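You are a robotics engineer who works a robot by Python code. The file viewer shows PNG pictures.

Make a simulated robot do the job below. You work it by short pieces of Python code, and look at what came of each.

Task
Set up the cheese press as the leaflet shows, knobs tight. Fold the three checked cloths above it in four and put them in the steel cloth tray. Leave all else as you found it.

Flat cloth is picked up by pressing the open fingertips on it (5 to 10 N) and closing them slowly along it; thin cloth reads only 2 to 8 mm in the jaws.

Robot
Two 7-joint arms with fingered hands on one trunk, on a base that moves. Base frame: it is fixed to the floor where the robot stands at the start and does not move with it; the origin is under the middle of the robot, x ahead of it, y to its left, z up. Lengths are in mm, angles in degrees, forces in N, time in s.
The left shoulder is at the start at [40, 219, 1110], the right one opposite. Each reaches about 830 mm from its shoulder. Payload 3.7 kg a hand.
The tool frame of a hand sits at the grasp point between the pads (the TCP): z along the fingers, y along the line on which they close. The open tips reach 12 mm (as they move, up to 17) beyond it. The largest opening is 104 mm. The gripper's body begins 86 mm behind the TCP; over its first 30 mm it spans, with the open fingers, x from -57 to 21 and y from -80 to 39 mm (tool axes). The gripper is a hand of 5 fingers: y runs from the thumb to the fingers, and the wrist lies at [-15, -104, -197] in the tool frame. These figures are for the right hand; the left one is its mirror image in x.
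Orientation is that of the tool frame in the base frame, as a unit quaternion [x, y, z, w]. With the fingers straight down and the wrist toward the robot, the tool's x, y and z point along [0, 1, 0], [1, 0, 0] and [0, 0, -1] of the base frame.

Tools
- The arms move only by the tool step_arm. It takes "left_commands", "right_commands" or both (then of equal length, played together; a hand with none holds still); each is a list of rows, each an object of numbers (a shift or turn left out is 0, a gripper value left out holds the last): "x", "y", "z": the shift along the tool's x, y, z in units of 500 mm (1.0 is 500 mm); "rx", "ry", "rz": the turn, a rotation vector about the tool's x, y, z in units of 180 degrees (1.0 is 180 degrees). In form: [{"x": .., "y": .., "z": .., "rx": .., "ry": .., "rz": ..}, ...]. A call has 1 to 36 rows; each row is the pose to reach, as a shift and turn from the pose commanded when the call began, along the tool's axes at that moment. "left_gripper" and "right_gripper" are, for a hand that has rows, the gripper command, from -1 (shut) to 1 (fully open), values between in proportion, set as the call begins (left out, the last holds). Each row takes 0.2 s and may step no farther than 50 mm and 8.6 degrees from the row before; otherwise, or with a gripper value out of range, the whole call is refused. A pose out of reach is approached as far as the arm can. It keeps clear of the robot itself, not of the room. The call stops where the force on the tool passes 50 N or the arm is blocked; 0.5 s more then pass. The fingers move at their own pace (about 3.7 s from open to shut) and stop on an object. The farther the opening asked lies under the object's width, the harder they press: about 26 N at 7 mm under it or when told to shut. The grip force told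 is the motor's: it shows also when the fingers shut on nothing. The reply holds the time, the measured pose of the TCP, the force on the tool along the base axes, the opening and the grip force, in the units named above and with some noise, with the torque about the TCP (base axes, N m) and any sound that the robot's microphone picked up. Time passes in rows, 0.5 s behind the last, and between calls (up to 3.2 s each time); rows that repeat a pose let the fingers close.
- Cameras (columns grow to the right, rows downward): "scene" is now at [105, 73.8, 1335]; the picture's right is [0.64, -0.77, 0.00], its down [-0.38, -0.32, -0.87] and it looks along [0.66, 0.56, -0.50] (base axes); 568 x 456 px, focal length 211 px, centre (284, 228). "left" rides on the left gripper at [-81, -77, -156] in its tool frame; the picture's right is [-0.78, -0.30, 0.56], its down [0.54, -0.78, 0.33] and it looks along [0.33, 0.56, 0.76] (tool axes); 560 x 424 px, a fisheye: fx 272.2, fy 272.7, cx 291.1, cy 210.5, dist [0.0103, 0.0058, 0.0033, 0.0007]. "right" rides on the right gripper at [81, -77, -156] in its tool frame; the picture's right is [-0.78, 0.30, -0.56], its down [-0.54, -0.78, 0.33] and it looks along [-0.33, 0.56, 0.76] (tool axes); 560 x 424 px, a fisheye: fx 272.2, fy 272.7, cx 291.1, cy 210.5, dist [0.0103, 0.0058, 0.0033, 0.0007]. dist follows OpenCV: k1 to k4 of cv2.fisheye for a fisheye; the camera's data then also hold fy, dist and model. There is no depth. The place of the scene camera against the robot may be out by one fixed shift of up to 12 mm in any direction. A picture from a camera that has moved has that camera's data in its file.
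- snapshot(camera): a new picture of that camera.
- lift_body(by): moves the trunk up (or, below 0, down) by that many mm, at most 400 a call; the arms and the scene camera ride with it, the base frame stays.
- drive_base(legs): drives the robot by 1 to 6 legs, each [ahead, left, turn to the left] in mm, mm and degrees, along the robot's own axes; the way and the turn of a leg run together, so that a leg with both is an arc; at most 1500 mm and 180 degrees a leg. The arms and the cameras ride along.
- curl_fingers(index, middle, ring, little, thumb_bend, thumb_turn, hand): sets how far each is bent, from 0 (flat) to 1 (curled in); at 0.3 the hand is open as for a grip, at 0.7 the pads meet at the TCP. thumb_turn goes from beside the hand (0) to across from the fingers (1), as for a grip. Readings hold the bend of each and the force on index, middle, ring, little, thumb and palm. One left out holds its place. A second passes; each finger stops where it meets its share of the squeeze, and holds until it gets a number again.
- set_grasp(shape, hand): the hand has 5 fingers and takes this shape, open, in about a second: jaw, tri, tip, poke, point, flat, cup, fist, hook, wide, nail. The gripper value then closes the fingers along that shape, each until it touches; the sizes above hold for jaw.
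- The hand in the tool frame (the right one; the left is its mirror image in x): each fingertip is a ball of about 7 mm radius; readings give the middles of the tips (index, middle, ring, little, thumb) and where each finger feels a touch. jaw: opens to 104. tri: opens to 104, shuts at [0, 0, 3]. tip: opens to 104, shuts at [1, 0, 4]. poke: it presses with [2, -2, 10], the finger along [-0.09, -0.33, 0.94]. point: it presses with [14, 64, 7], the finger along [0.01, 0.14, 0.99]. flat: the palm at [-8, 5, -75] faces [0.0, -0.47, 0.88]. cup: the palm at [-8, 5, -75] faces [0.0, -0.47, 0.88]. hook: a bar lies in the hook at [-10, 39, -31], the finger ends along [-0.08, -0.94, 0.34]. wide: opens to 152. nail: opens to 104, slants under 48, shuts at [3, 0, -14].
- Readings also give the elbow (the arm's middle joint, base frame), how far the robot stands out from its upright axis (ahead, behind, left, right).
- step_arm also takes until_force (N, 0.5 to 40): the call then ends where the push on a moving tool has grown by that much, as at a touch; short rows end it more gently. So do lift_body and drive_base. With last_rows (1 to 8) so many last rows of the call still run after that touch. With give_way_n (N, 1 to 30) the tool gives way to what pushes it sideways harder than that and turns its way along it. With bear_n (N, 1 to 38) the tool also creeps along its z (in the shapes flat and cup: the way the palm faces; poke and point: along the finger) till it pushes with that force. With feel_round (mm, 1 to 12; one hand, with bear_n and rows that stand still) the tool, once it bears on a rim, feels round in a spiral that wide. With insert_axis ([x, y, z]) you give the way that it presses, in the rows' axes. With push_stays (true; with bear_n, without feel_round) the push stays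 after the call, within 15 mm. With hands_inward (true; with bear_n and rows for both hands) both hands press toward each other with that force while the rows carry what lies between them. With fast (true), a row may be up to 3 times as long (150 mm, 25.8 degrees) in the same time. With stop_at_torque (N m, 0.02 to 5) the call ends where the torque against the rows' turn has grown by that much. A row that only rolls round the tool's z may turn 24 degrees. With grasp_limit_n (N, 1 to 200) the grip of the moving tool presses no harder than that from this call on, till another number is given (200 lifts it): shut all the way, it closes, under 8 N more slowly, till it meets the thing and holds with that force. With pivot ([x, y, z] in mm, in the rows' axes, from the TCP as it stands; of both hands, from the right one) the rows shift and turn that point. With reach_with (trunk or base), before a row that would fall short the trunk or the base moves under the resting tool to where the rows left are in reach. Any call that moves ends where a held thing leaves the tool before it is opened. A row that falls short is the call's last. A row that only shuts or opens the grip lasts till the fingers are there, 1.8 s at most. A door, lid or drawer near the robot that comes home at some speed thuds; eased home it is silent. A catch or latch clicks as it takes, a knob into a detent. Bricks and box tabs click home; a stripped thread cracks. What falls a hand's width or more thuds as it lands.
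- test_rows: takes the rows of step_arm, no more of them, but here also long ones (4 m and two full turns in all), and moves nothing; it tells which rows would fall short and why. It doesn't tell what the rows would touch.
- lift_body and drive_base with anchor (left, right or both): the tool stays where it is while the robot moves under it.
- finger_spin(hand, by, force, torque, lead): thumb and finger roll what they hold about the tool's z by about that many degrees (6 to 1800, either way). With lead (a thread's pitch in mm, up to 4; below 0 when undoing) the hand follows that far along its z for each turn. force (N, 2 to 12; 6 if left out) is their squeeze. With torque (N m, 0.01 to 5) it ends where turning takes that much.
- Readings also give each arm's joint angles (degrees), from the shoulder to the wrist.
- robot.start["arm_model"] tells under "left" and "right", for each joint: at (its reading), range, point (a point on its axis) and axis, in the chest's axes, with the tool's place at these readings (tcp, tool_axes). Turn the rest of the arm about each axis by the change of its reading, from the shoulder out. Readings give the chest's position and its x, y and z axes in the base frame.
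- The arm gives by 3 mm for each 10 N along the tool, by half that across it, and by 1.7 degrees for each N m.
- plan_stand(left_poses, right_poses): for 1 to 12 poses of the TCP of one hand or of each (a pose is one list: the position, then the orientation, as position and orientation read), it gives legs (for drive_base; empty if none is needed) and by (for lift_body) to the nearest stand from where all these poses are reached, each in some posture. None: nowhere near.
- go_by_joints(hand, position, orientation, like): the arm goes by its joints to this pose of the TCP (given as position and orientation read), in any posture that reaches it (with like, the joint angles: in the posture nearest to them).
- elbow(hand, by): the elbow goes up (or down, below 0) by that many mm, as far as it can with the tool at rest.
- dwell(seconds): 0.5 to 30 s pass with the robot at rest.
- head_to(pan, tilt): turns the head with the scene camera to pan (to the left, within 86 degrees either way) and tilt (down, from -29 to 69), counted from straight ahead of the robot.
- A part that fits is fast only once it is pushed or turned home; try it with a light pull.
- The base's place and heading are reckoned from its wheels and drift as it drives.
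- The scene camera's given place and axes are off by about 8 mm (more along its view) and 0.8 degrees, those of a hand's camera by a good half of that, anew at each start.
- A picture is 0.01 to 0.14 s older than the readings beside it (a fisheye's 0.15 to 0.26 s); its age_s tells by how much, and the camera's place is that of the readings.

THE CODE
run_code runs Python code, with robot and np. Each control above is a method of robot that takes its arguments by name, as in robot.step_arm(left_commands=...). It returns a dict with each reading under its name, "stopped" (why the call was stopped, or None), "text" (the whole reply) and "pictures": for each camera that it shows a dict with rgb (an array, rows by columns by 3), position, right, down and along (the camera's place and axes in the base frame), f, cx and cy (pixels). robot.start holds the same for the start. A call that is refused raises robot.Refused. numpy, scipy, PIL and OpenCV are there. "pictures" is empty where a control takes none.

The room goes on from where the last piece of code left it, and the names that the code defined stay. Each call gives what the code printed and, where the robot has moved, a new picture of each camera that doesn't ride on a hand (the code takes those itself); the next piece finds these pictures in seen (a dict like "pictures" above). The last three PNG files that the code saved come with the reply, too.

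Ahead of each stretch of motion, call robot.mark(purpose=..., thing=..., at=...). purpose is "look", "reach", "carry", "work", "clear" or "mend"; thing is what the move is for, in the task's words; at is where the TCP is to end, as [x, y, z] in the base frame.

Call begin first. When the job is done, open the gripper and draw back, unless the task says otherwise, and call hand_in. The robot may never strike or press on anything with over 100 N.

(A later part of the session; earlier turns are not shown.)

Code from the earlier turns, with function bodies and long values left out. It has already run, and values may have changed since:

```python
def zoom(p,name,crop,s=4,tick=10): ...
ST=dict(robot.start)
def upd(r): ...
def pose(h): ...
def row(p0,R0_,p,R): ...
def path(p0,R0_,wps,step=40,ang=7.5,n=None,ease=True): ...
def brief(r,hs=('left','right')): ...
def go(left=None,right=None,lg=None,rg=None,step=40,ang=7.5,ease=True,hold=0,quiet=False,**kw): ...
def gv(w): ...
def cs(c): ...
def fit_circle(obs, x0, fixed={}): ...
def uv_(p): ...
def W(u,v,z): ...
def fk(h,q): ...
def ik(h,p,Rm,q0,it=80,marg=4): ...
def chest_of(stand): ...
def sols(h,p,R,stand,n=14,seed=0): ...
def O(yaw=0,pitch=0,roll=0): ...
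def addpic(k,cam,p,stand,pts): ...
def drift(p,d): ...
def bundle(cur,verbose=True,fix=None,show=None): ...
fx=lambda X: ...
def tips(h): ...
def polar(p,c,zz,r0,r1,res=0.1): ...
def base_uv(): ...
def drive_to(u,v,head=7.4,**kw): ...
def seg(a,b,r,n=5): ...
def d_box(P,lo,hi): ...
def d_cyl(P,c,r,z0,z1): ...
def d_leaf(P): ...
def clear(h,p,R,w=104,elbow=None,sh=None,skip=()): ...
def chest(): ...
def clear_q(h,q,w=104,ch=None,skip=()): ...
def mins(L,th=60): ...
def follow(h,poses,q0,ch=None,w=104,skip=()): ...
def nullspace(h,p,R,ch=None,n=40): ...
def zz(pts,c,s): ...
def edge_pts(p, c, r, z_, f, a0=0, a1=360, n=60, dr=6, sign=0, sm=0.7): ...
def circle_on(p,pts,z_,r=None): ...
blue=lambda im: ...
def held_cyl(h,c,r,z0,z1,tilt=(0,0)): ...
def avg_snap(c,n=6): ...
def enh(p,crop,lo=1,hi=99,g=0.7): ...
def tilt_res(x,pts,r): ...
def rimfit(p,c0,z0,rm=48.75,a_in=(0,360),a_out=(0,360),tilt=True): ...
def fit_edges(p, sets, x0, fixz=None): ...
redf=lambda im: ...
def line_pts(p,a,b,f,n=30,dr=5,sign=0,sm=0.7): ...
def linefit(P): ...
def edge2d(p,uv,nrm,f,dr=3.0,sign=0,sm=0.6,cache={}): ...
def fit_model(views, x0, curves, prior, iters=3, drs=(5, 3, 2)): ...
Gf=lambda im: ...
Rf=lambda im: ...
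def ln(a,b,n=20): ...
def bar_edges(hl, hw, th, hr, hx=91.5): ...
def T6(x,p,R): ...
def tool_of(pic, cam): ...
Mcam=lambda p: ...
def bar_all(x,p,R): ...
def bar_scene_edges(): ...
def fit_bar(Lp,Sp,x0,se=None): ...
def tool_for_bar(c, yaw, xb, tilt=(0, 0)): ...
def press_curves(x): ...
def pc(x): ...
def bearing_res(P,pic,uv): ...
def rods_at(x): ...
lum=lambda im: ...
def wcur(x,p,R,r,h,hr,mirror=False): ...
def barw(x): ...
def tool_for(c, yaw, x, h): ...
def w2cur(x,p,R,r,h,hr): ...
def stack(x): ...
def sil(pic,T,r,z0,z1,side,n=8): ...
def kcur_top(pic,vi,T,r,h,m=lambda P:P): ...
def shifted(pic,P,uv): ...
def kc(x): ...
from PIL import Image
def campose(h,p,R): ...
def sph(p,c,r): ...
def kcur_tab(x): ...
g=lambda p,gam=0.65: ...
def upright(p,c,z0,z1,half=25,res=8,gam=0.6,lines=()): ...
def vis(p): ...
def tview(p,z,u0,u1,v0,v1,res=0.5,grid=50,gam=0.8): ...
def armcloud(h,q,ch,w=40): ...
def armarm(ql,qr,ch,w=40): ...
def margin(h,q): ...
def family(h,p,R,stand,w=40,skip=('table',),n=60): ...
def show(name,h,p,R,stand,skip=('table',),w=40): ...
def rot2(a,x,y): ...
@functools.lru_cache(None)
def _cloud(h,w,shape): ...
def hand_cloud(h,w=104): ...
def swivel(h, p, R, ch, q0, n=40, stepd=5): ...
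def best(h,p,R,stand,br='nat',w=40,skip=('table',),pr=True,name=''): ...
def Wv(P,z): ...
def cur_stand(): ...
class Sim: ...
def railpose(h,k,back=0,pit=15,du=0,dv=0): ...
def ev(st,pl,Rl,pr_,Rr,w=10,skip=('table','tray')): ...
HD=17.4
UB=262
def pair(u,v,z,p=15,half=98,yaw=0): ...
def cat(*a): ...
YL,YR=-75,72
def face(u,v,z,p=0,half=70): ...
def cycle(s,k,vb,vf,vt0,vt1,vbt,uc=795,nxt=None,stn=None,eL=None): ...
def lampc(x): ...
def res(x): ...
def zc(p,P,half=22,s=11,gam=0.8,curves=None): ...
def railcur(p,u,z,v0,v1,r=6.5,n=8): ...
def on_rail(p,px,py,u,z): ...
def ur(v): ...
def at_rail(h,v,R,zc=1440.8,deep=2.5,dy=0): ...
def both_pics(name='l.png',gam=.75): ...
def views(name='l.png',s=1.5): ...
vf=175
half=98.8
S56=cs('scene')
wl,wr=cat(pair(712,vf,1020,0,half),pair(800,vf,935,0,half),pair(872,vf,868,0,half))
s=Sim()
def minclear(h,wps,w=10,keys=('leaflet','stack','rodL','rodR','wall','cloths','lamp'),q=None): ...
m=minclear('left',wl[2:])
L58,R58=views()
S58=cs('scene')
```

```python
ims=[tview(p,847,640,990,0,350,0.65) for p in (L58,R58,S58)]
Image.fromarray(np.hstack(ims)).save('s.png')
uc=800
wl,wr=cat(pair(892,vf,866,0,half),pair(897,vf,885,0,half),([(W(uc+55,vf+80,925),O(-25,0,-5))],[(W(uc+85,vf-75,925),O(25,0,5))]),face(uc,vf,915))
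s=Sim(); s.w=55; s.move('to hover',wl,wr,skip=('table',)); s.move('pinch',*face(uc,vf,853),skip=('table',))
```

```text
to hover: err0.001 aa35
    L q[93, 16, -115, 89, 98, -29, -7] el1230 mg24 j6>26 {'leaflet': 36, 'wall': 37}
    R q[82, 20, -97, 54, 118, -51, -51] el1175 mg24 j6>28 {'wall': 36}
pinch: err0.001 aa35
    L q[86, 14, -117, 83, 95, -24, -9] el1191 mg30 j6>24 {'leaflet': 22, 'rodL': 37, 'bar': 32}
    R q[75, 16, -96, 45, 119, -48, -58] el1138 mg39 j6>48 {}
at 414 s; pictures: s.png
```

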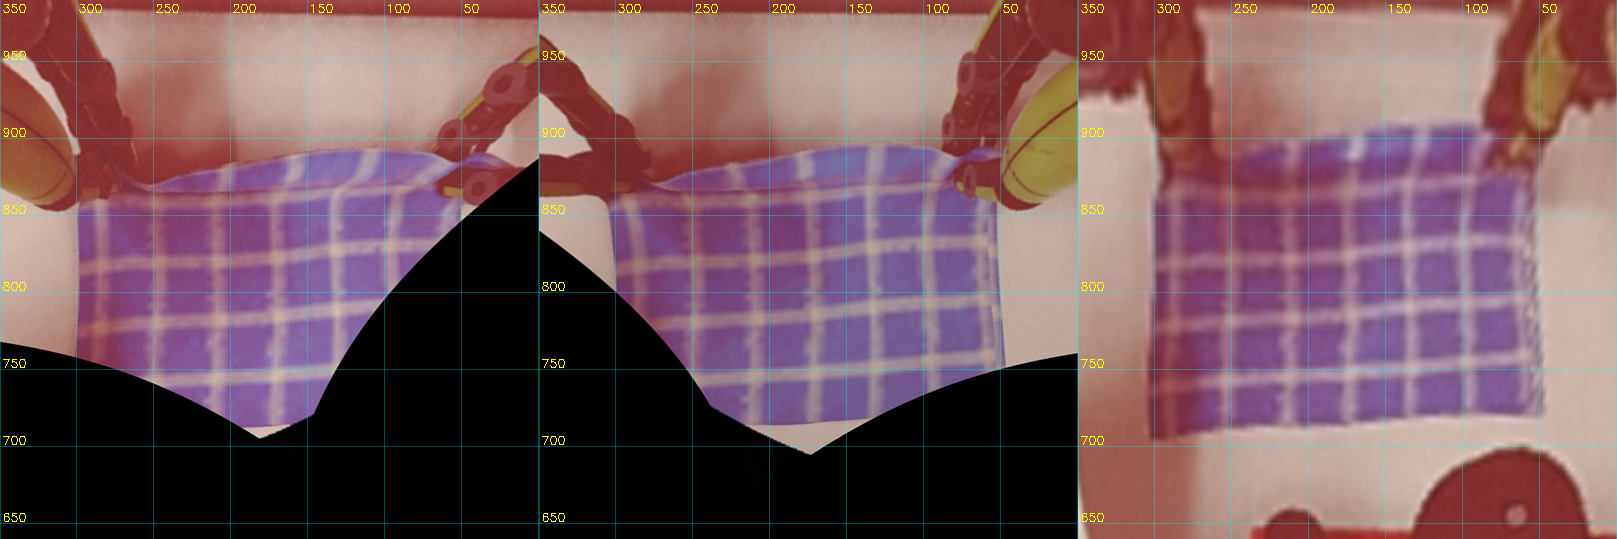

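```python
def seq(*parts):
    # parts: (left wps, right wps, dict(step, ang, ease, n))
    cur={h:pose(h) for h in('left','right')}; out={'left':[],'right':[]}
    for wl,wr,k in parts:
        k=dict(k); n=k.pop('n',None); Wp={'left':wl,'right':wr}
        N=n or max(len(path(*cur[h],Wp[h],**k)) for h in Wp)
        for h in Wp:
            v=path(*cur[h],Wp[h],n=N,**k); out[h]+=v; cur[h]=v[-1]
    return out
def run(ps,lg=None,rg=None,hold=0,quiet=False,**kw):
    ps={h:v+[v[-1]]*hold for h,v in ps.items()}; N=len(list(ps.values())[0]); base={h:pose(h) for h in ps}
    for i0 in range(0,N,36):
        a={h+'_commands':[row(*base[h],*q) for q in v[i0:i0+36]] for h,v in ps.items()}
        if i0==0:
            if lg is not None: a['left_gripper']=lg
            if rg is not None: a['right_gripper']=rg
        r=upd(robot.step_arm(**a,**kw))
        if r['stopped']: break
        base={h:v[min(i0+35,N-1)] for h,v in ps.items()}
    if not quiet: brief(r,tuple(ps))
    return r
uc=803
ps=seq((*pair(892,vf,866,0,half),dict(n=6,ease=False)),
       (*cat(pair(897,vf,888,0,half),([(W(uc+55,vf+80,925),O(-25,0,-5))],[(W(uc+85,vf-75,925),O(25,0,5))]),face(uc,vf,915)),dict(step=25,ang=7.5)))
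print(len(ps['left']))
robot.mark(purpose='reach',thing='blue checked cloth',at=face(uc,vf,853)[1][0][0].tolist())
r=run(ps,lg=gv(56),rg=gv(56),hold=1)
L59,R59=views(); S59=cs('scene')
ims=[tview(p,847,640,990,0,350,0.65) for p in (L59,R59,S59)]
Image.fromarray(np.hstack(ims)).save('s.png')
print(minclear('left',face(uc,vf,853)[0],56))
```

```text
18
t 419.0 stopped: None
left p [705.3, 268.1, 915.4] y [ 0.38 -0.92  0.  ] z [ 0.  0. -1.] F [-0.2, -0.5, -0.3] T [0.04, -0.03, 0.01] w 55.5 gf 0.0 ff [0.0, 0.1, 0.0, 0.0, 0.0, 0.1] q [90.6, 16.4, -111.5, 87.7, 95.7, -31.7, -6.8] el [535.1, 606.1, 1220.2]
right p [844.4, 285.3, 914.1] y [ 0.19  0.98 -0.  ] z [-0.01  0.   -1.  ] F [-0.1, 0.0, 0.4] T [-0.04, -0.01, 0.01] w 55.7 gf 0.1 ff [0.1, 0.1, 0.0, 0.0, 0.0, 0.0] q [80.7, 19.7, -94.6, 51.6, 117.0, -52.0, -51.7] el [603.0, 10.9, 1173.9]
  >> left joints allow a turn about the tool's z of: [80.0, 0.0]
  >> right joints allow a turn about the tool's z of: [30.0, -20.0]
{'leaflet': 12, 'stack': 66, 'rodL': 40, 'rodR': 171, 'wall': 188, 'cloths': 117, 'lamp': 330}
at 419 s; pictures: scene, l.png, s.png
```

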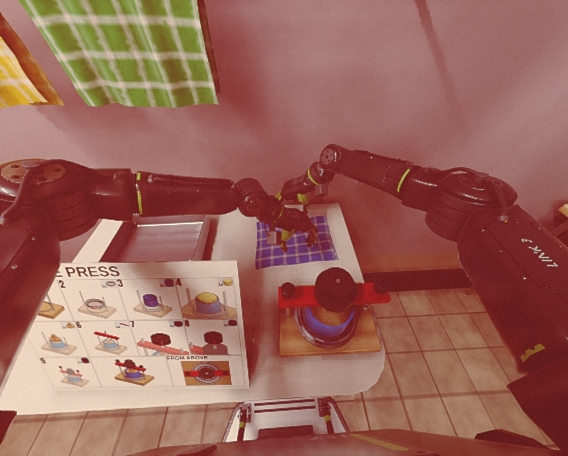

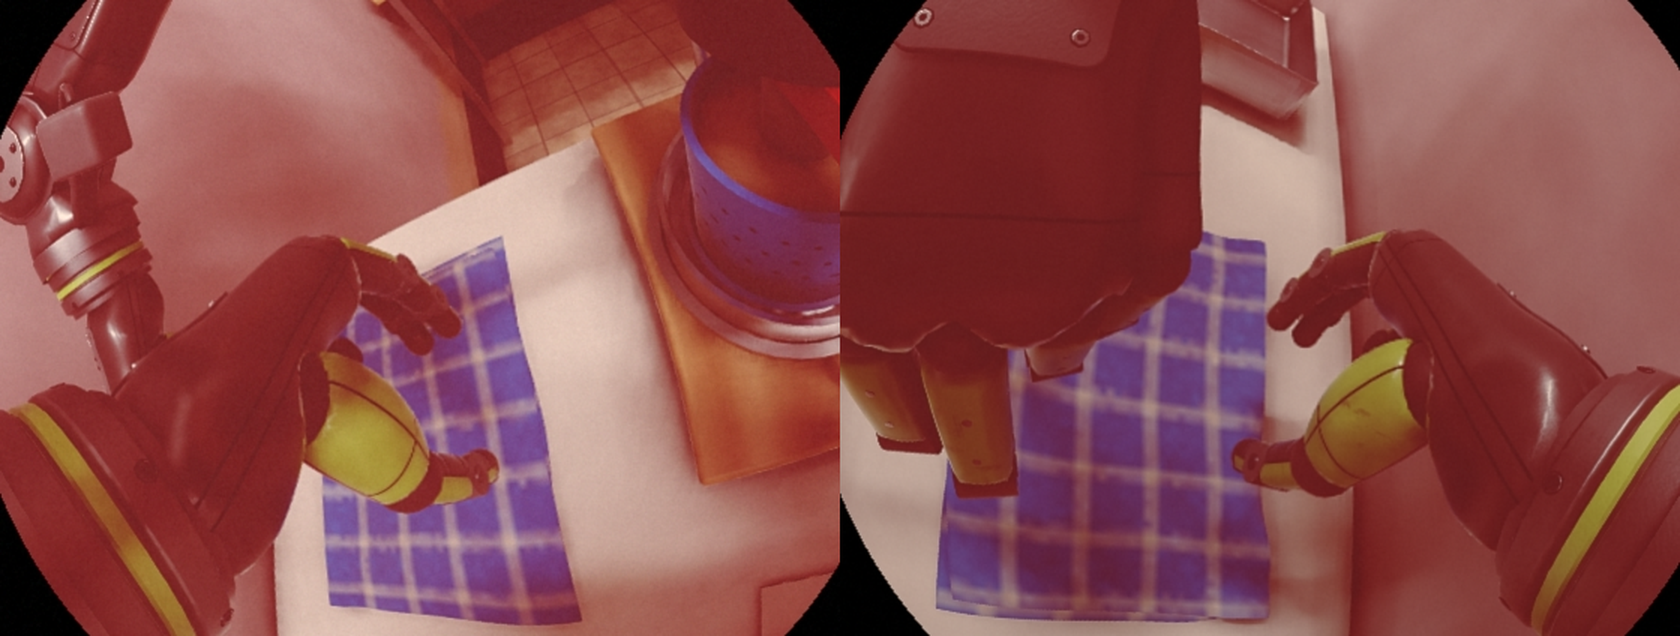

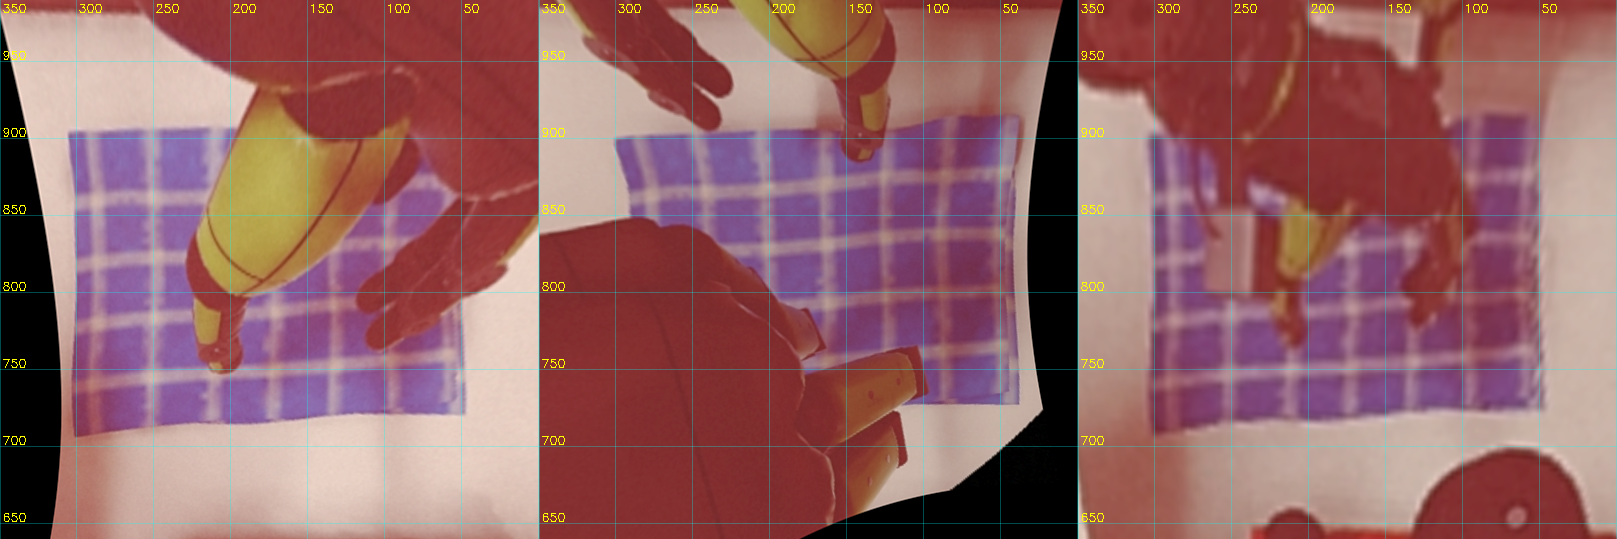

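```python
r=upd(robot.elbow(hand='left',by=35)); print(r['left_elbow'],r['left_joint angles'])
wl=[(W(735,174,863),O(YL))]; wr=[(W(880,168,861),O(YR))]
print(minclear('left',[(W(735,174,853),O(YL))],56),minclear('right',wr,56))
r=go(left=wl,right=wr,step=16)
r=upd(robot.step_arm(left_commands=[{'z':0}]*6,right_commands=[{'z':0}]*6,bear_n=7)); brief(r,('left','right'))
print(r['left_fingertips'],r.get('left_touch')); print(r['right_fingertips'],r.get('right_touch'))
L60,R60=views()
```

```text
[538.9, 586.8, 1258.9] [98.5, 12.6, -123.0, 87.8, 108.3, -22.8, -10.8]
{'leaflet': 43, 'stack': 67, 'rodL': 42, 'rodR': 171, 'wall': 187, 'cloths': 105, 'lamp': 297} {'leaflet': 244, 'stack': 94, 'rodL': 199, 'rodR': 68, 'wall': 42, 'cloths': 238, 'lamp': 570}
t 422.1 stopped: None
left p [706.4, 266.7, 864.3] y [ 0.38 -0.92 -0.  ] z [-0. -0. -1.] F [-0.1, 0.0, -0.2] T [-0.02, 0.0, 0.01] w 55.5 gf 0.1 ff [0.1, 0.0, 0.0, 0.0, 0.0, 0.0] q [88.7, 12.6, -119.3, 82.9, 99.4, -23.6, -10.2] el [540.9, 585.9, 1206.9]
right p [850.5, 279.6, 860.6] y [0.18 0.98 0.  ] z [ 0.01  0.   -1.  ] F [-0.2, -0.1, 0.8] T [-0.05, -0.02, 0.0] w 55.7 gf 0.0 ff [0.1, 0.0, 0.1, 0.1, 0.1, 0.0] q [75.1, 16.0, -94.1, 42.3, 119.4, -50.6, -61.5] el [599.1, 31.0, 1143.1]
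  >> left joints allow a turn about the tool's z of: [70.0, 0.0]
  >> right joints allow a turn about the tool's z of: [20.0, -10.0]
t 423.6 stopped: None
left p [706.3, 265.5, 851.2] y [ 0.38 -0.92  0.  ] z [ 0. -0. -1.] F [-1.1, -0.3, 8.7] T [0.24, 0.09, 0.03] w 55.5 gf 0.0 ff [0.1, 0.0, 0.0, 0.1, 0.0, 0.0] q [86.4, 12.0, -119.0, 80.8, 99.2, -23.3, -11.7] el [541.1, 583.0, 1195.1]
right p [851.2, 279.9, 851.6] y [0.18 0.98 0.  ] z [ 0.01 -0.   -1.  ] F [-0.2, 0.1, 5.9] T [-0.13, -0.04, 0.01] w 56.2 gf 0.1 ff [0.0, 0.1, 0.1, 0.0, 0.0, 0.0] q [73.8, 14.6, -93.2, 39.2, 119.5, -50.8, -63.6] el [598.2, 38.0, 1136.0]
  >> left joints allow a turn about the tool's z of: [0.0, 0.0]
  >> right joints allow a turn about the tool's z of: [20.0, -10.0]
[[-7.9, 34.8, 4.5], [8.5, 35.4, 4.2], [25.2, -7.4, -54.7], [37.3, -8.3, -62.5], [-0.6, -35.8, 3.2]] None
[[8.7, 36.0, 3.6], [-8.6, 35.1, 4.3], [-24.9, -7.1, -54.8], [-37.4, -7.7, -61.8], [0.7, -36.4, 2.7]] None
at 424 s; pictures: scene, l.png
```

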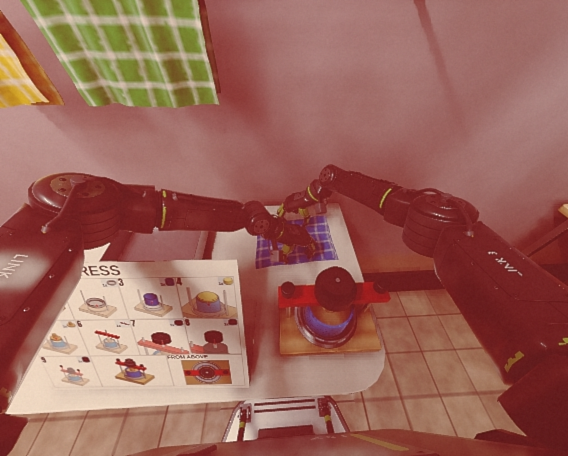

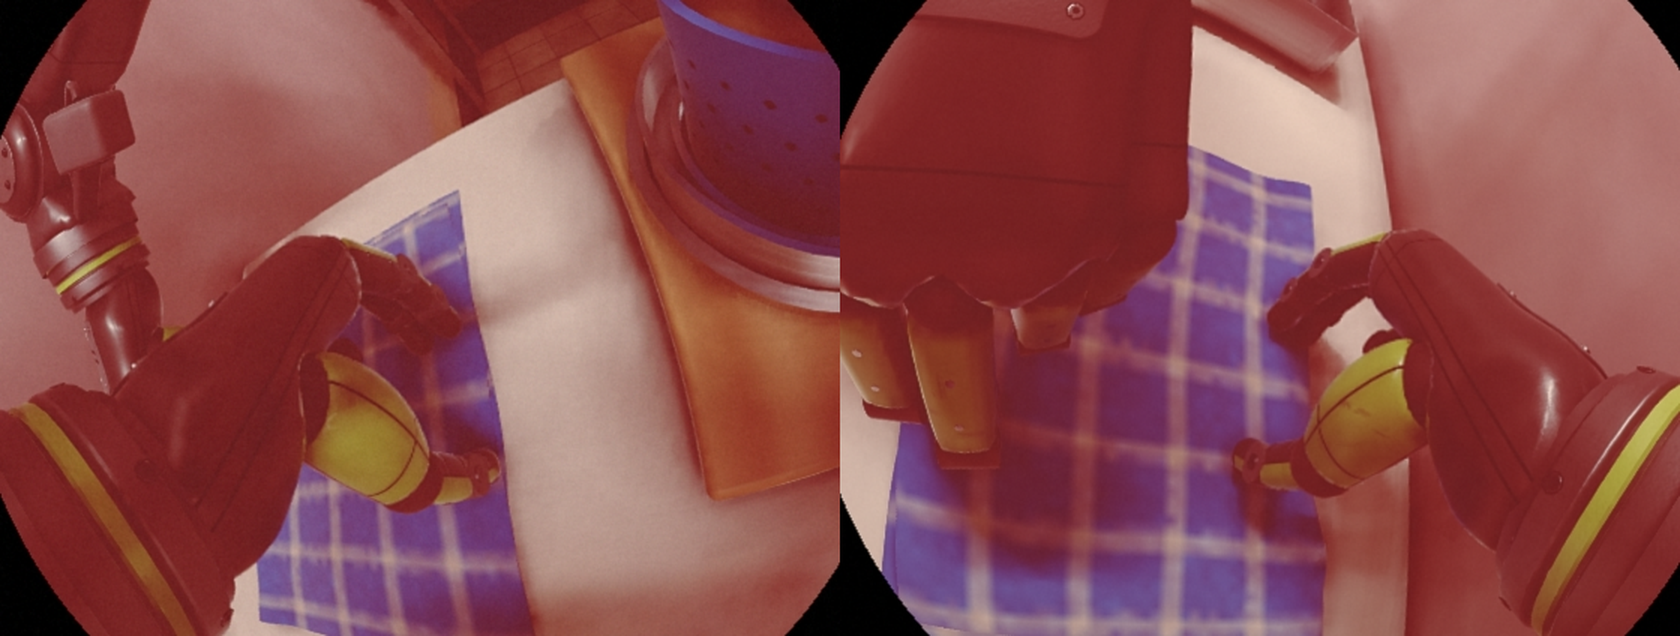

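```python
r=upd(robot.step_arm(left_commands=[{'z':0}]*5,right_commands=[{'z':0}]*5,left_gripper=-1,right_gripper=-1,bear_n=6,grasp_limit_n=14)); brief(r,('left','right'))
print(r['left_fingertips'],r.get('left_touch')); print(r['right_fingertips'],r.get('right_touch'))
L61,R61=views()
a=zoom(g(L61,.7),None,(220,170,400,350),4.5); b=zoom(g(R61,.7),None,(180,170,360,350),4.5); Image.fromarray(np.hstack([a,b])).save('r.png')
```

```text
t 427.9 stopped: None
left p [707.0, 266.1, 850.1] y [ 0.38 -0.92  0.  ] z [ 0. -0. -1.] F [0.2, 0.5, 7.2] T [0.16, 0.01, 0.0] w 3.2 gf 13.7 ff [0.0, 0.1, 0.1, 0.1, 0.0, 0.0] q [86.3, 12.0, -119.0, 80.8, 98.9, -23.3, -11.6] el [541.1, 583.0, 1195.1]
right p [850.9, 280.3, 852.0] y [0.18 0.98 0.  ] z [ 0.01 -0.   -1.  ] F [-0.8, -0.1, 6.3] T [-0.11, 0.02, 0.0] w 0.0 gf 14.2 ff [0.0, 0.0, 0.0, 0.0, 0.0, 0.0] q [73.8, 14.5, -93.0, 39.1, 119.3, -51.1, -63.3] el [598.0, 38.9, 1136.1]
  >> left joints allow a turn about the tool's z of: [0.0, 0.0]
  >> right joints allow a turn about the tool's z of: [20.0, -10.0]
[[-8.7, -3.6, 2.6], [11.2, -5.0, 2.1], [24.8, -4.4, -64.8], [37.0, -5.8, -70.3], [-0.2, -17.7, 2.4]] None
[[8.3, 3.1, 4.6], [-8.3, 2.3, 4.1], [-25.0, -4.2, -66.5], [-37.3, -5.6, -71.9], [2.0, -11.7, 3.0]] None
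at 428 s; pictures: scene, l.png, r.png
```

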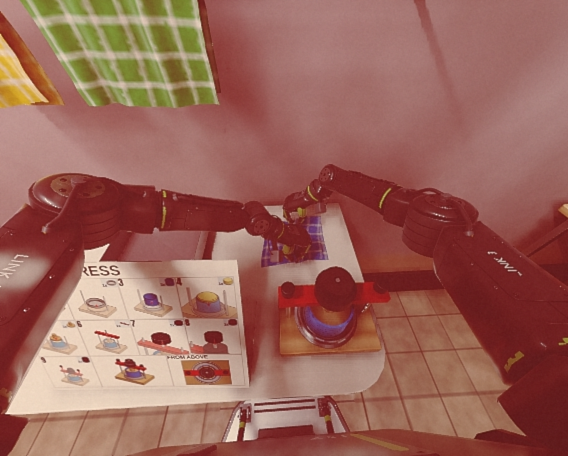

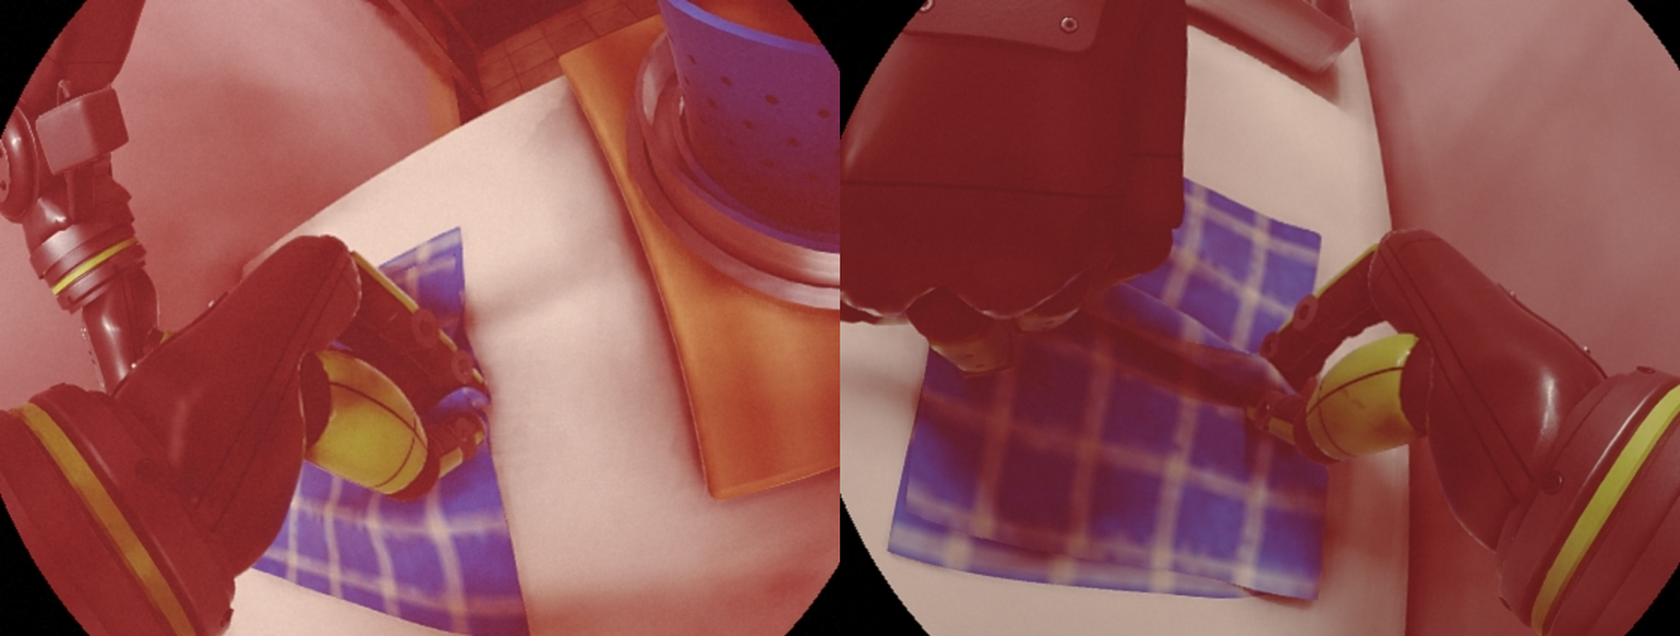

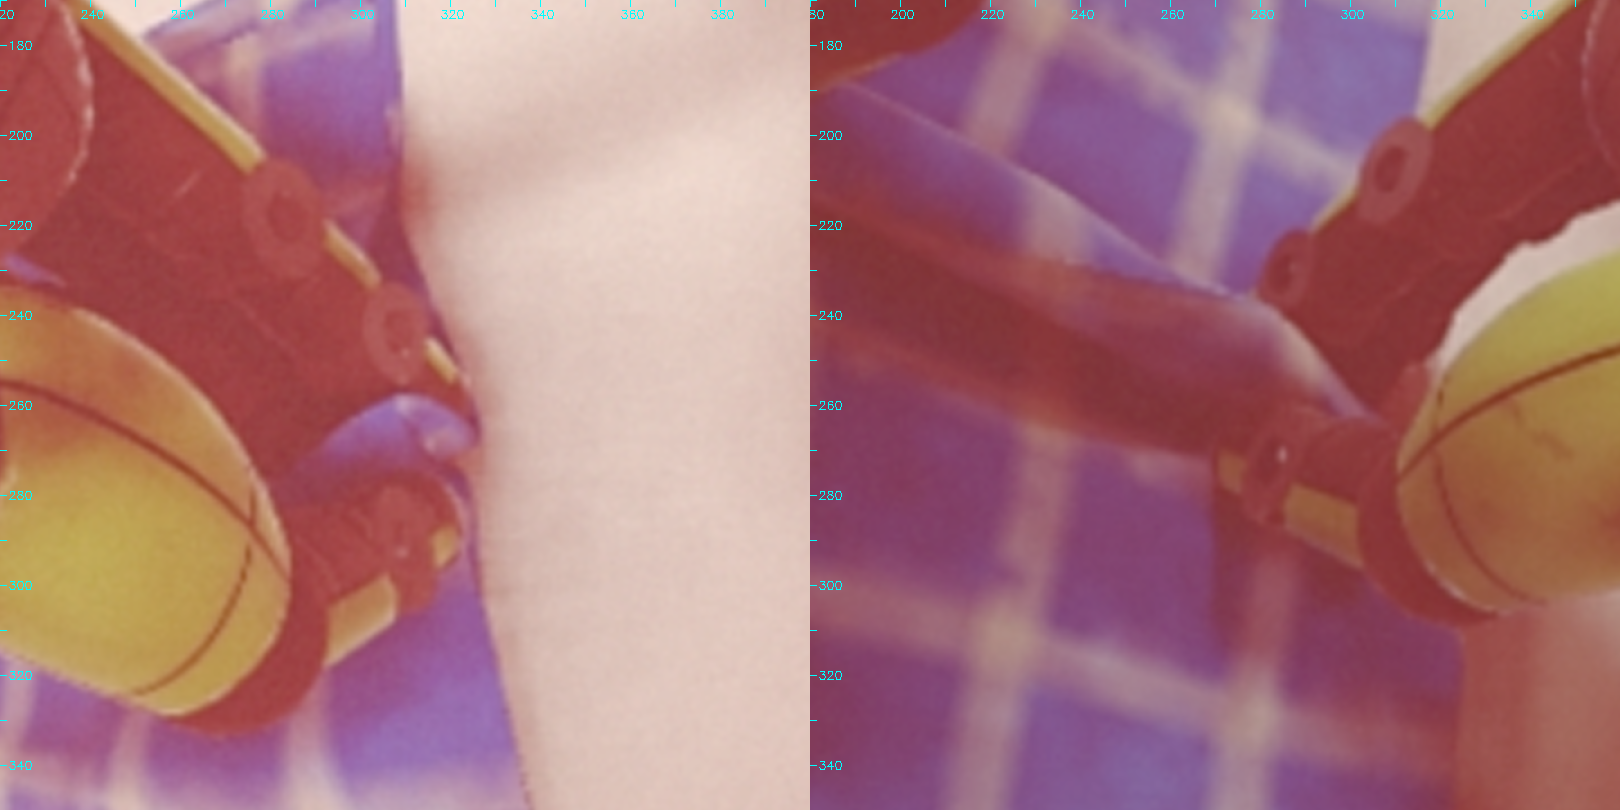

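```python
robot.mark(purpose='carry',thing='blue checked cloth',at=W(884,598,882).tolist())
pl,Rl=pose('left'); pr_,Rr=pose('right')
wl=[(pl+[0,0,15],Rl),(W(735,174,925),O(YL,5))]; wr=[(pr_+[0,0,15],Rr),(W(880,168,925),O(YR,5))]
r=go(left=wl,right=wr,step=10,hold=1); print(r['left_fingertips'],r['right_fingertips'])
L62,R62=views(); S62=cs('scene'); zoom(S62,'s.png',(230,170,370,290),8)
```

```text
t 430.5 stopped: None
left p [705.9, 266.9, 921.5] y [ 0.38 -0.92  0.08] z [ 0.03 -0.08 -1.  ] F [0.5, -0.1, -0.4] T [-0.02, -0.02, -0.01] w 2.6 gf 13.7 ff [0.0, 0.1, 0.0, 0.1, 0.0, 0.0] q [93.2, 17.9, -115.4, 89.9, 100.7, -24.1, -10.3] el [532.0, 614.1, 1231.0]
right p [850.5, 279.2, 921.6] y [0.18 0.98 0.08] z [ 0.01  0.08 -1.  ] F [-0.7, 0.3, 0.3] T [-0.06, 0.0, 0.0] w 0.0 gf 13.5 ff [0.1, 0.0, 0.0, 0.0, 0.0, 0.0] q [78.7, 22.1, -89.8, 51.9, 118.4, -52.2, -56.7] el [599.1, -2.0, 1164.0]
  >> left joints allow a turn about the tool's z of: [100.0, 0.0]
  >> right joints allow a turn about the tool's z of: [20.0, -20.0]
[[-8.7, -3.6, 2.6], [11.3, -4.1, 2.0], [24.8, -3.9, -64.4], [37.0, -5.8, -70.3], [-1.5, -18.3, 2.2]] [[8.3, 3.1, 4.6], [-8.3, 2.3, 4.1], [-25.0, -4.2, -66.5], [-37.3, -5.6, -71.9], [2.0, -11.7, 3.0]]
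at 431 s; pictures: scene, l.png, s.png
```

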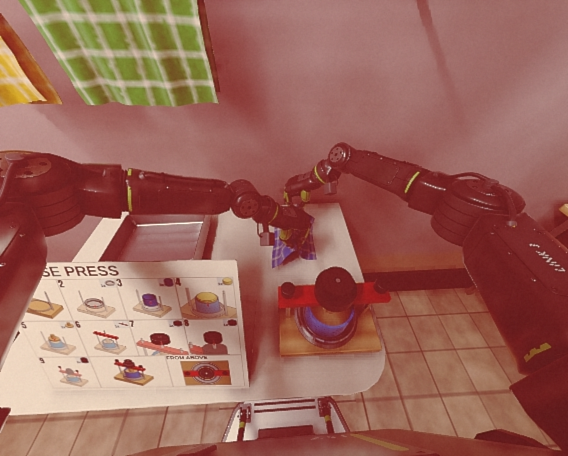

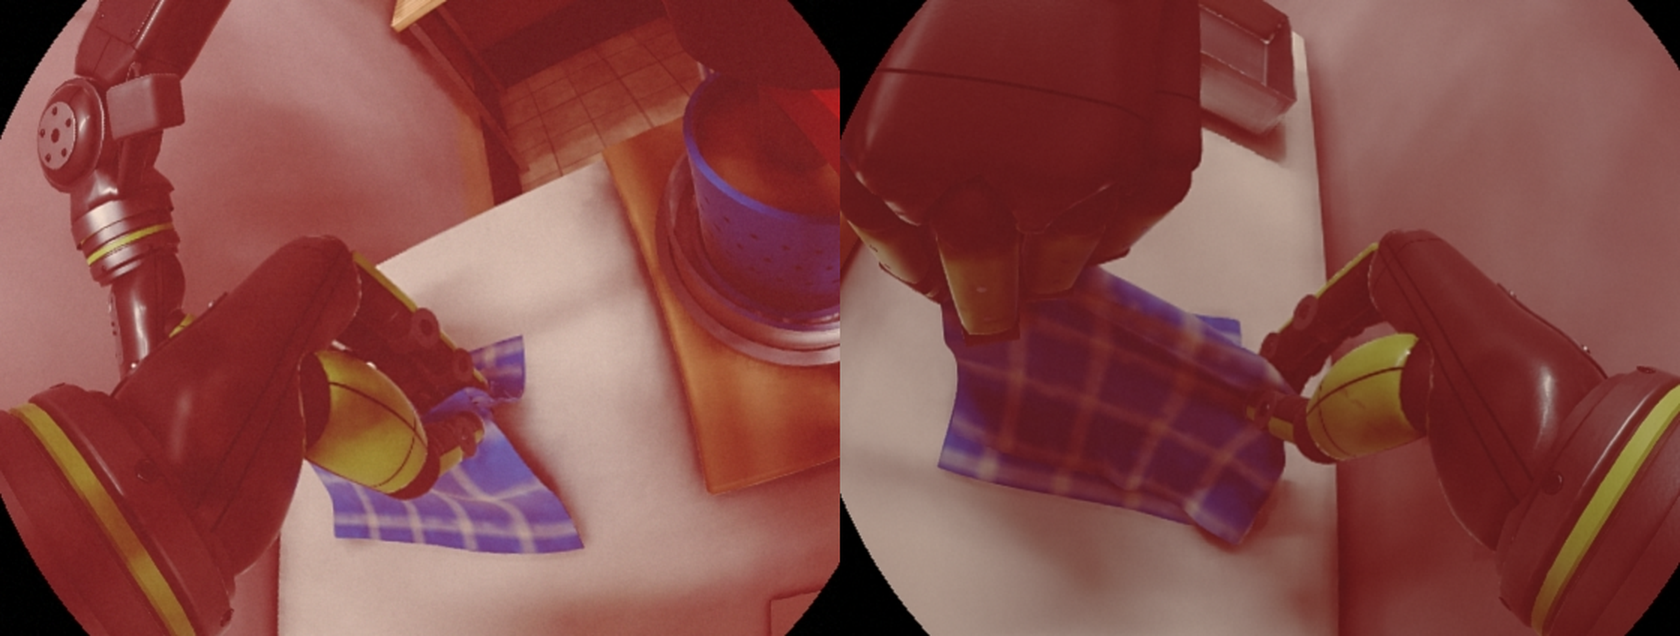

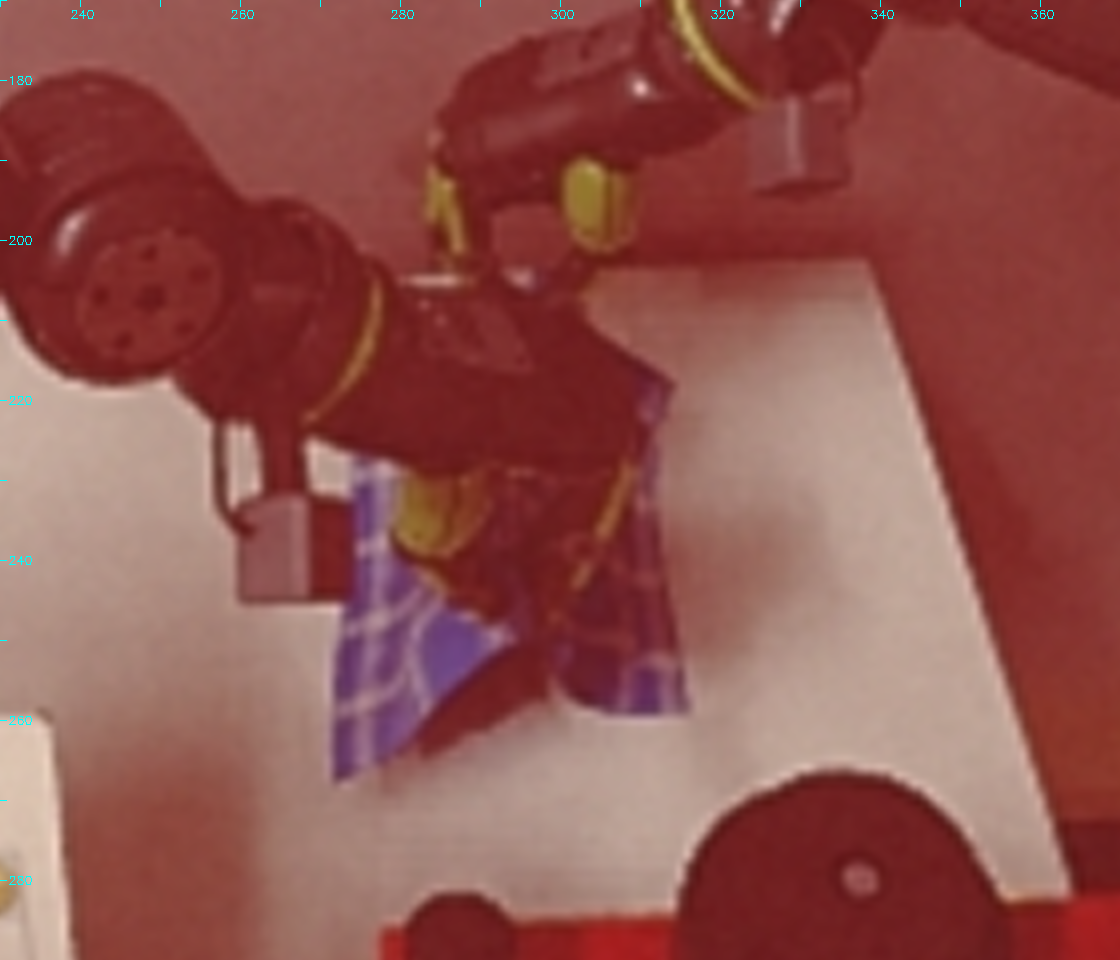

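```python
wl=[(W(741,170,980),O(YL,13)),(W(745,168,1032),O(YL,20))]; wr=[(W(885,170,980),O(YR,13)),(W(889,171,1030),O(YR,20))]
s=Sim(); s.w=10; s.move('lift',wl,wr); s.drive('to tray',UB,600,HD)
r=go(left=wl,right=wr,step=16,hold=2)
L63,R63=views(); S63=cs('scene'); zoom(S63,'s.png',(230,150,370,290),8)
```

```text
lift: err0.002 aa45
    L q[95, 28, -104, 97, 108, -22, -18] el1241 mg33 j6>22 {}
    R q[81, 29, -80, 59, 126, -52, -59] el1180 mg38 j6>52 {'wall': 42}
to tray: err0.000 aa63
    L q[95, 28, -104, 97, 108, -22, -18] el1241 mg43 j6>22 {'leaflet': 29}
    R q[81, 29, -80, 59, 126, -52, -59] el1180 mg38 j6>52 {'leaflet': 26, 'wall': 36, 'cloths': 34}
t 433.5 stopped: None
left p [716.8, 262.8, 1031.6] y [ 0.36 -0.87  0.34] z [ 0.13 -0.32 -0.94] F [-0.1, -0.5, -0.4] T [0.02, -0.02, 0.04] w 2.2 gf 14.2 ff [0.1, 0.1, 0.1, 0.0, 0.1, 0.0] q [94.7, 28.1, -103.7, 97.1, 107.7, -21.8, -17.6] el [506.0, 663.0, 1243.0]
right p [859.6, 284.5, 1030.0] y [0.18 0.92 0.34] z [ 0.07  0.34 -0.94] F [-0.5, 0.1, 0.4] T [-0.07, -0.02, -0.02] w 0.0 gf 14.5 ff [0.1, 0.0, 0.0, 0.0, 0.0, 0.0] q [81.7, 29.4, -81.8, 59.4, 127.9, -51.3, -59.5] el [591.9, -41.2, 1186.0]
  >> left joints allow a turn about the tool's z of: [150.0, 0.0]
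  >> right joints allow a turn about the tool's z of: [30.0, -30.0]
at 434 s; pictures: scene, l.png, s.png
```

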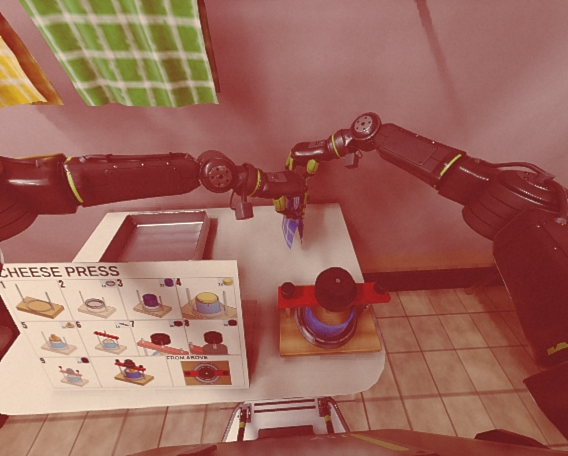

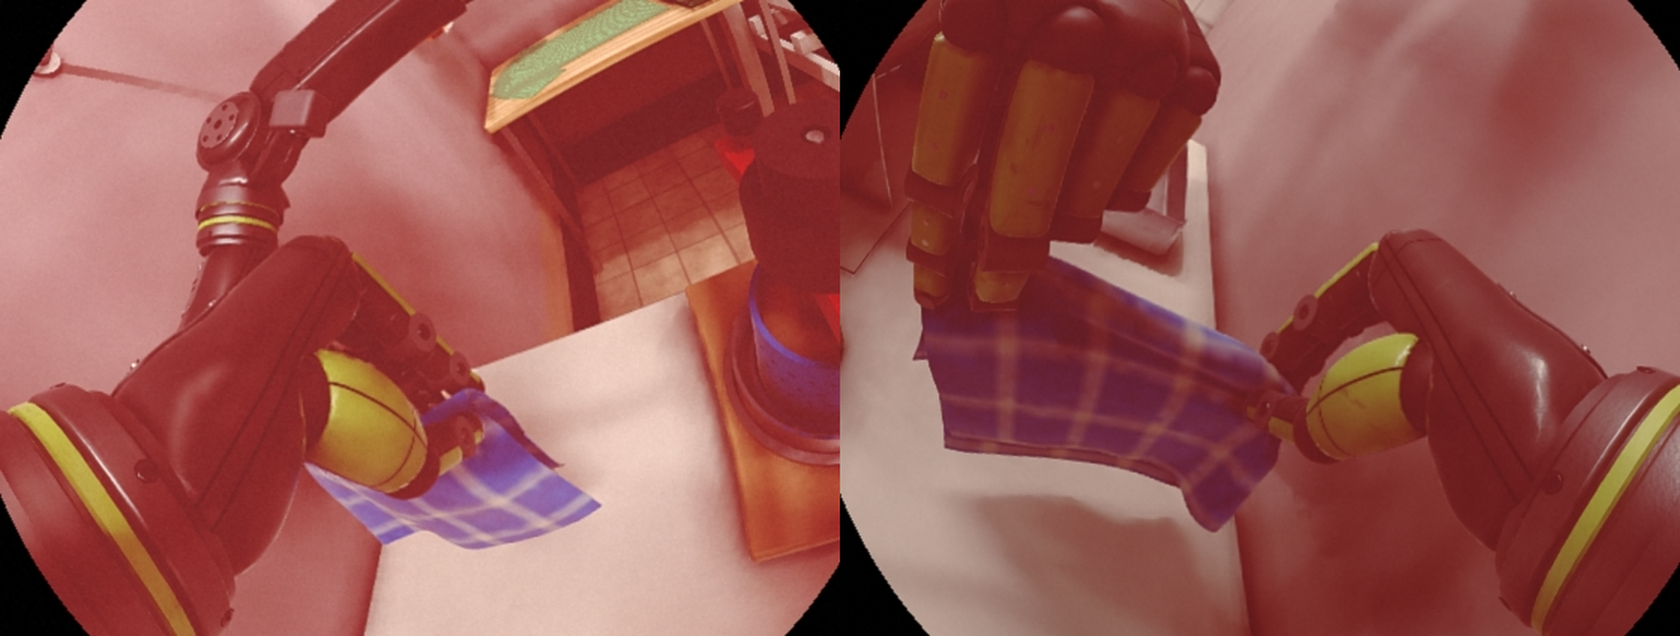

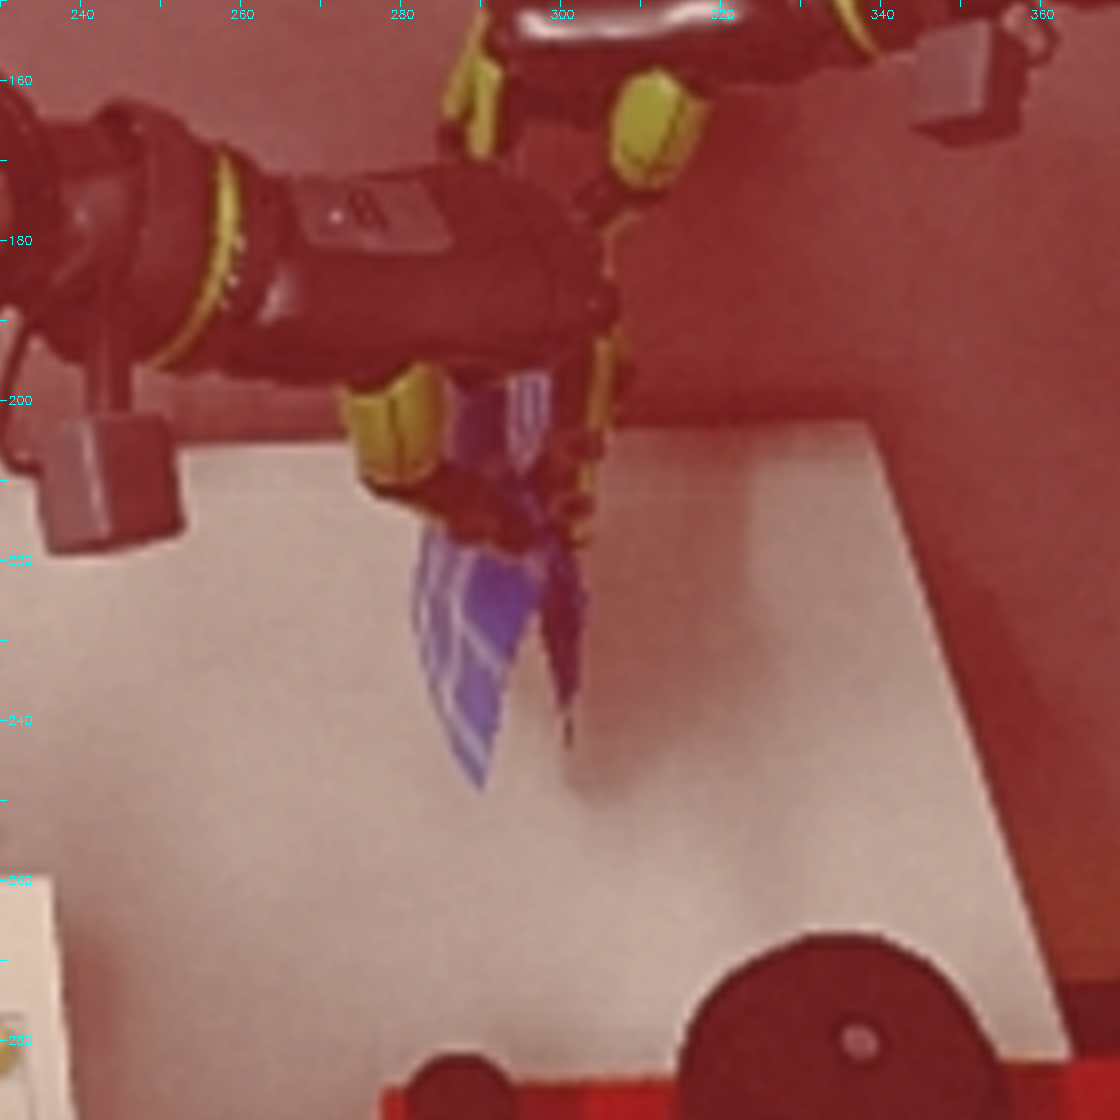

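```python
def face2(u,v,z,p=0,dl=(-72,-1.5),dr=(72,1.5)): return ([(W(u+dl[0],v+dl[1],z+1),O(YL,p))],[(W(u+dr[0],v+dr[1],z),O(YR,p))])
for e in (1215,1235):
  for vbt in (600,640):
    print('=====',e,vbt); s=Sim(); s.w=10; s.elbow('right',e); s.drive('to tray',UB if vbt<620 else 255,vbt,HD)
    s.move('over',*face2(816,718,1025,20),skip=('table',)); s.move('in',*cat(face2(816,718,965,10),face2(816,700,945,8),face2(816,603,872,0)),skip=('table',))
```

```text
===== 1215 600
  elbow right 1185->1213
to tray: err0.000 aa62
    L q[95, 28, -104, 97, 108, -22, -18] el1244 mg43 j6>22 {'leaflet': 31}
    R q[88, 30, -96, 59, 142, -47, -65] el1213 mg22 j6>47 {'wall': 37, 'cloths': 22}
over: err0.001 aa62
    L q[82, 41, -87, 90, 127, -45, -55] el1190 mg37 j6>24 {'leaflet': 31}
    R q[92, 21, -105, 63, 137, -29, -47] el1230 mg22 j6>29 {'wall': 38, 'cloths': 22}
in: err0.002 aa33
    L q[82, 12, -107, 76, 106, -36, -32] el1173 mg35 j6>36 {'leaflet': 40, 'leafback': 25, 'tray': 14}
    R q[84, 22, -114, 53, 133, -38, -52] el1185 mg27 j6>30 {'leaflet': 29, 'wall': 34, 'cloths': 27, 'tray': 1}
===== 1215 640
  elbow right 1185->1213
to tray: err0.000 aa62
    L q[95, 28, -104, 97, 108, -22, -18] el1244 mg43 j6>22 {'leaflet': 28}
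    R q[88, 30, -96, 59, 142, -47, -65] el1213 mg22 j6>47 {'wall': 40, 'cloths': 22}
over: err0.002 aa62
    L q[83, 35, -88, 89, 124, -42, -50] el1192 mg40 j6>25 {'leaflet': 33}
    R q[91, 26, -103, 65, 138, -32, -51] el1226 mg22 j6>32 {'wall': 42, 'cloths': 23}
in: err0.002 aa33
    L q[82, 5, -108, 70, 107, -36, -31] el1172 mg28 j6>36 {'leaflet': 40, 'leafback': 25, 'tray': 14}
    R q[83, 26, -112, 53, 134, -40, -57] el1182 mg27 j6>32 {'leaflet': 28, 'wall': 34, 'cloths': 29, 'tray': 1}
===== 1235 600
  elbow right 1185->1236
to tray: err0.000 aa62
    L q[95, 28, -104, 97, 108, -22, -18] el1244 mg43 j6>22 {'leaflet': 31}
    R q[94, 29, -107, 59, 155, -44, -71] el1236 mg9 j6>44 {'wall': 37, 'cloths': 14}
over: err0.001 aa62
    L q[82, 41, -87, 90, 127, -45, -55] el1190 mg37 j6>24 {'leaflet': 31}
    R q[97, 19, -115, 63, 153, -26, -56] el1252 mg9 j6>26 {'wall': 38, 'cloths': 14}
in: err0.002 aa33
    L q[82, 12, -107, 76, 106, -36, -32] el1173 mg35 j6>36 {'leaflet': 40, 'leafback': 25, 'tray': 14}
    R q[89, 19, -126, 53, 149, -34, -59] el1204 mg11 j6>27 {'leaflet': 44, 'wall': 34, 'cloths': 20, 'tray': 1}
===== 1235 640
  elbow right 1185->1236
to tray: err0.000 aa62
    L q[95, 28, -104, 97, 108, -22, -18] el1244 mg43 j6>22 {'leaflet': 28}
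    R q[94, 29, -107, 59, 155, -44, -71] el1236 mg9 j6>44 {'wall': 40, 'cloths': 14}
over: err0.001 aa62
    L q[83, 35, -88, 89, 124, -42, -50] el1192 mg40 j6>25 {'leaflet': 33}
    R q[97, 25, -113, 65, 153, -29, -59] el1249 mg9 j6>29 {'wall': 42, 'cloths': 15}
in: err0.002 aa33
    L q[82, 5, -108, 70, 107, -36, -31] el1172 mg28 j6>36 {'leaflet': 40, 'leafback': 25, 'tray': 14}
    R q[88, 24, -124, 53, 148, -37, -63] el1201 mg11 j6>29 {'leaflet': 43, 'wall': 34, 'cloths': 21, 'tray': 1}
at 434 s; pictures: none, as the robot has not moved
```

```python
r=upd(robot.elbow(hand='right',by=30)); print(r['right_elbow'],r['right_joint angles'])
s=Sim(); s.w=10; s.drive('to tray',UB-2,600,HD)
r=drive_to(UB-2,600,HD); brief(r,('left','right')); print(cur_stand(),uv_(pose('left')[0]),uv_(pose('right')[0]))
L64,R64=views(); S64=cs('scene')
ims=[tview(p,897,660,1000,440,820,0.7) for p in (L64,R64,S64)]
Image.fromarray(np.hstack(ims)).save('s.png')
```

```text
[594.2, -42.0, 1210.0] [87.6, 29.6, -94.1, 59.4, 140.4, -47.4, -64.6]
to tray: err0.000 aa62
    L q[95, 28, -104, 97, 108, -22, -18] el1244 mg43 j6>22 {'leaflet': 30}
    R q[88, 30, -94, 59, 140, -47, -65] el1209 mg24 j6>47 {'wall': 38, 'cloths': 23}
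drive [ 34.5 355.3  10.2] None (array([263.7, 600.3]), 17.7)
t 438.0 stopped: None
left p [669.6, 704.5, 1031.7] y [ 0.51 -0.79  0.34] z [ 0.19 -0.29 -0.94] F [0.1, -0.3, -0.2] T [0.03, -0.01, 0.02] w 2.2 gf 14.1 ff [0.1, 0.0, 0.0, 0.0, 0.0, 0.0] q [94.7, 28.1, -103.7, 97.1, 107.7, -21.9, -17.6] el [391.0, 1058.9, 1242.9]
right p [805.7, 751.3, 1029.8] y [0.01 0.94 0.34] z [ 0.01  0.34 -0.94] F [-0.4, 0.1, 0.4] T [-0.05, -0.02, -0.01] w 0.0 gf 14.5 ff [0.0, 0.1, 0.0, 0.0, 0.0, 0.1] q [87.6, 29.5, -94.0, 59.4, 140.3, -47.5, -64.5] el [603.0, 382.0, 1209.9]
(np.float64(267.7), np.float64(597.2), np.float64(17.637715553014264), np.float64(1222.7)) [ 754.8  612.4 1031.7] [ 895.8  641.3 1029.8]
at 439 s; pictures: scene, l.png, s.png
```

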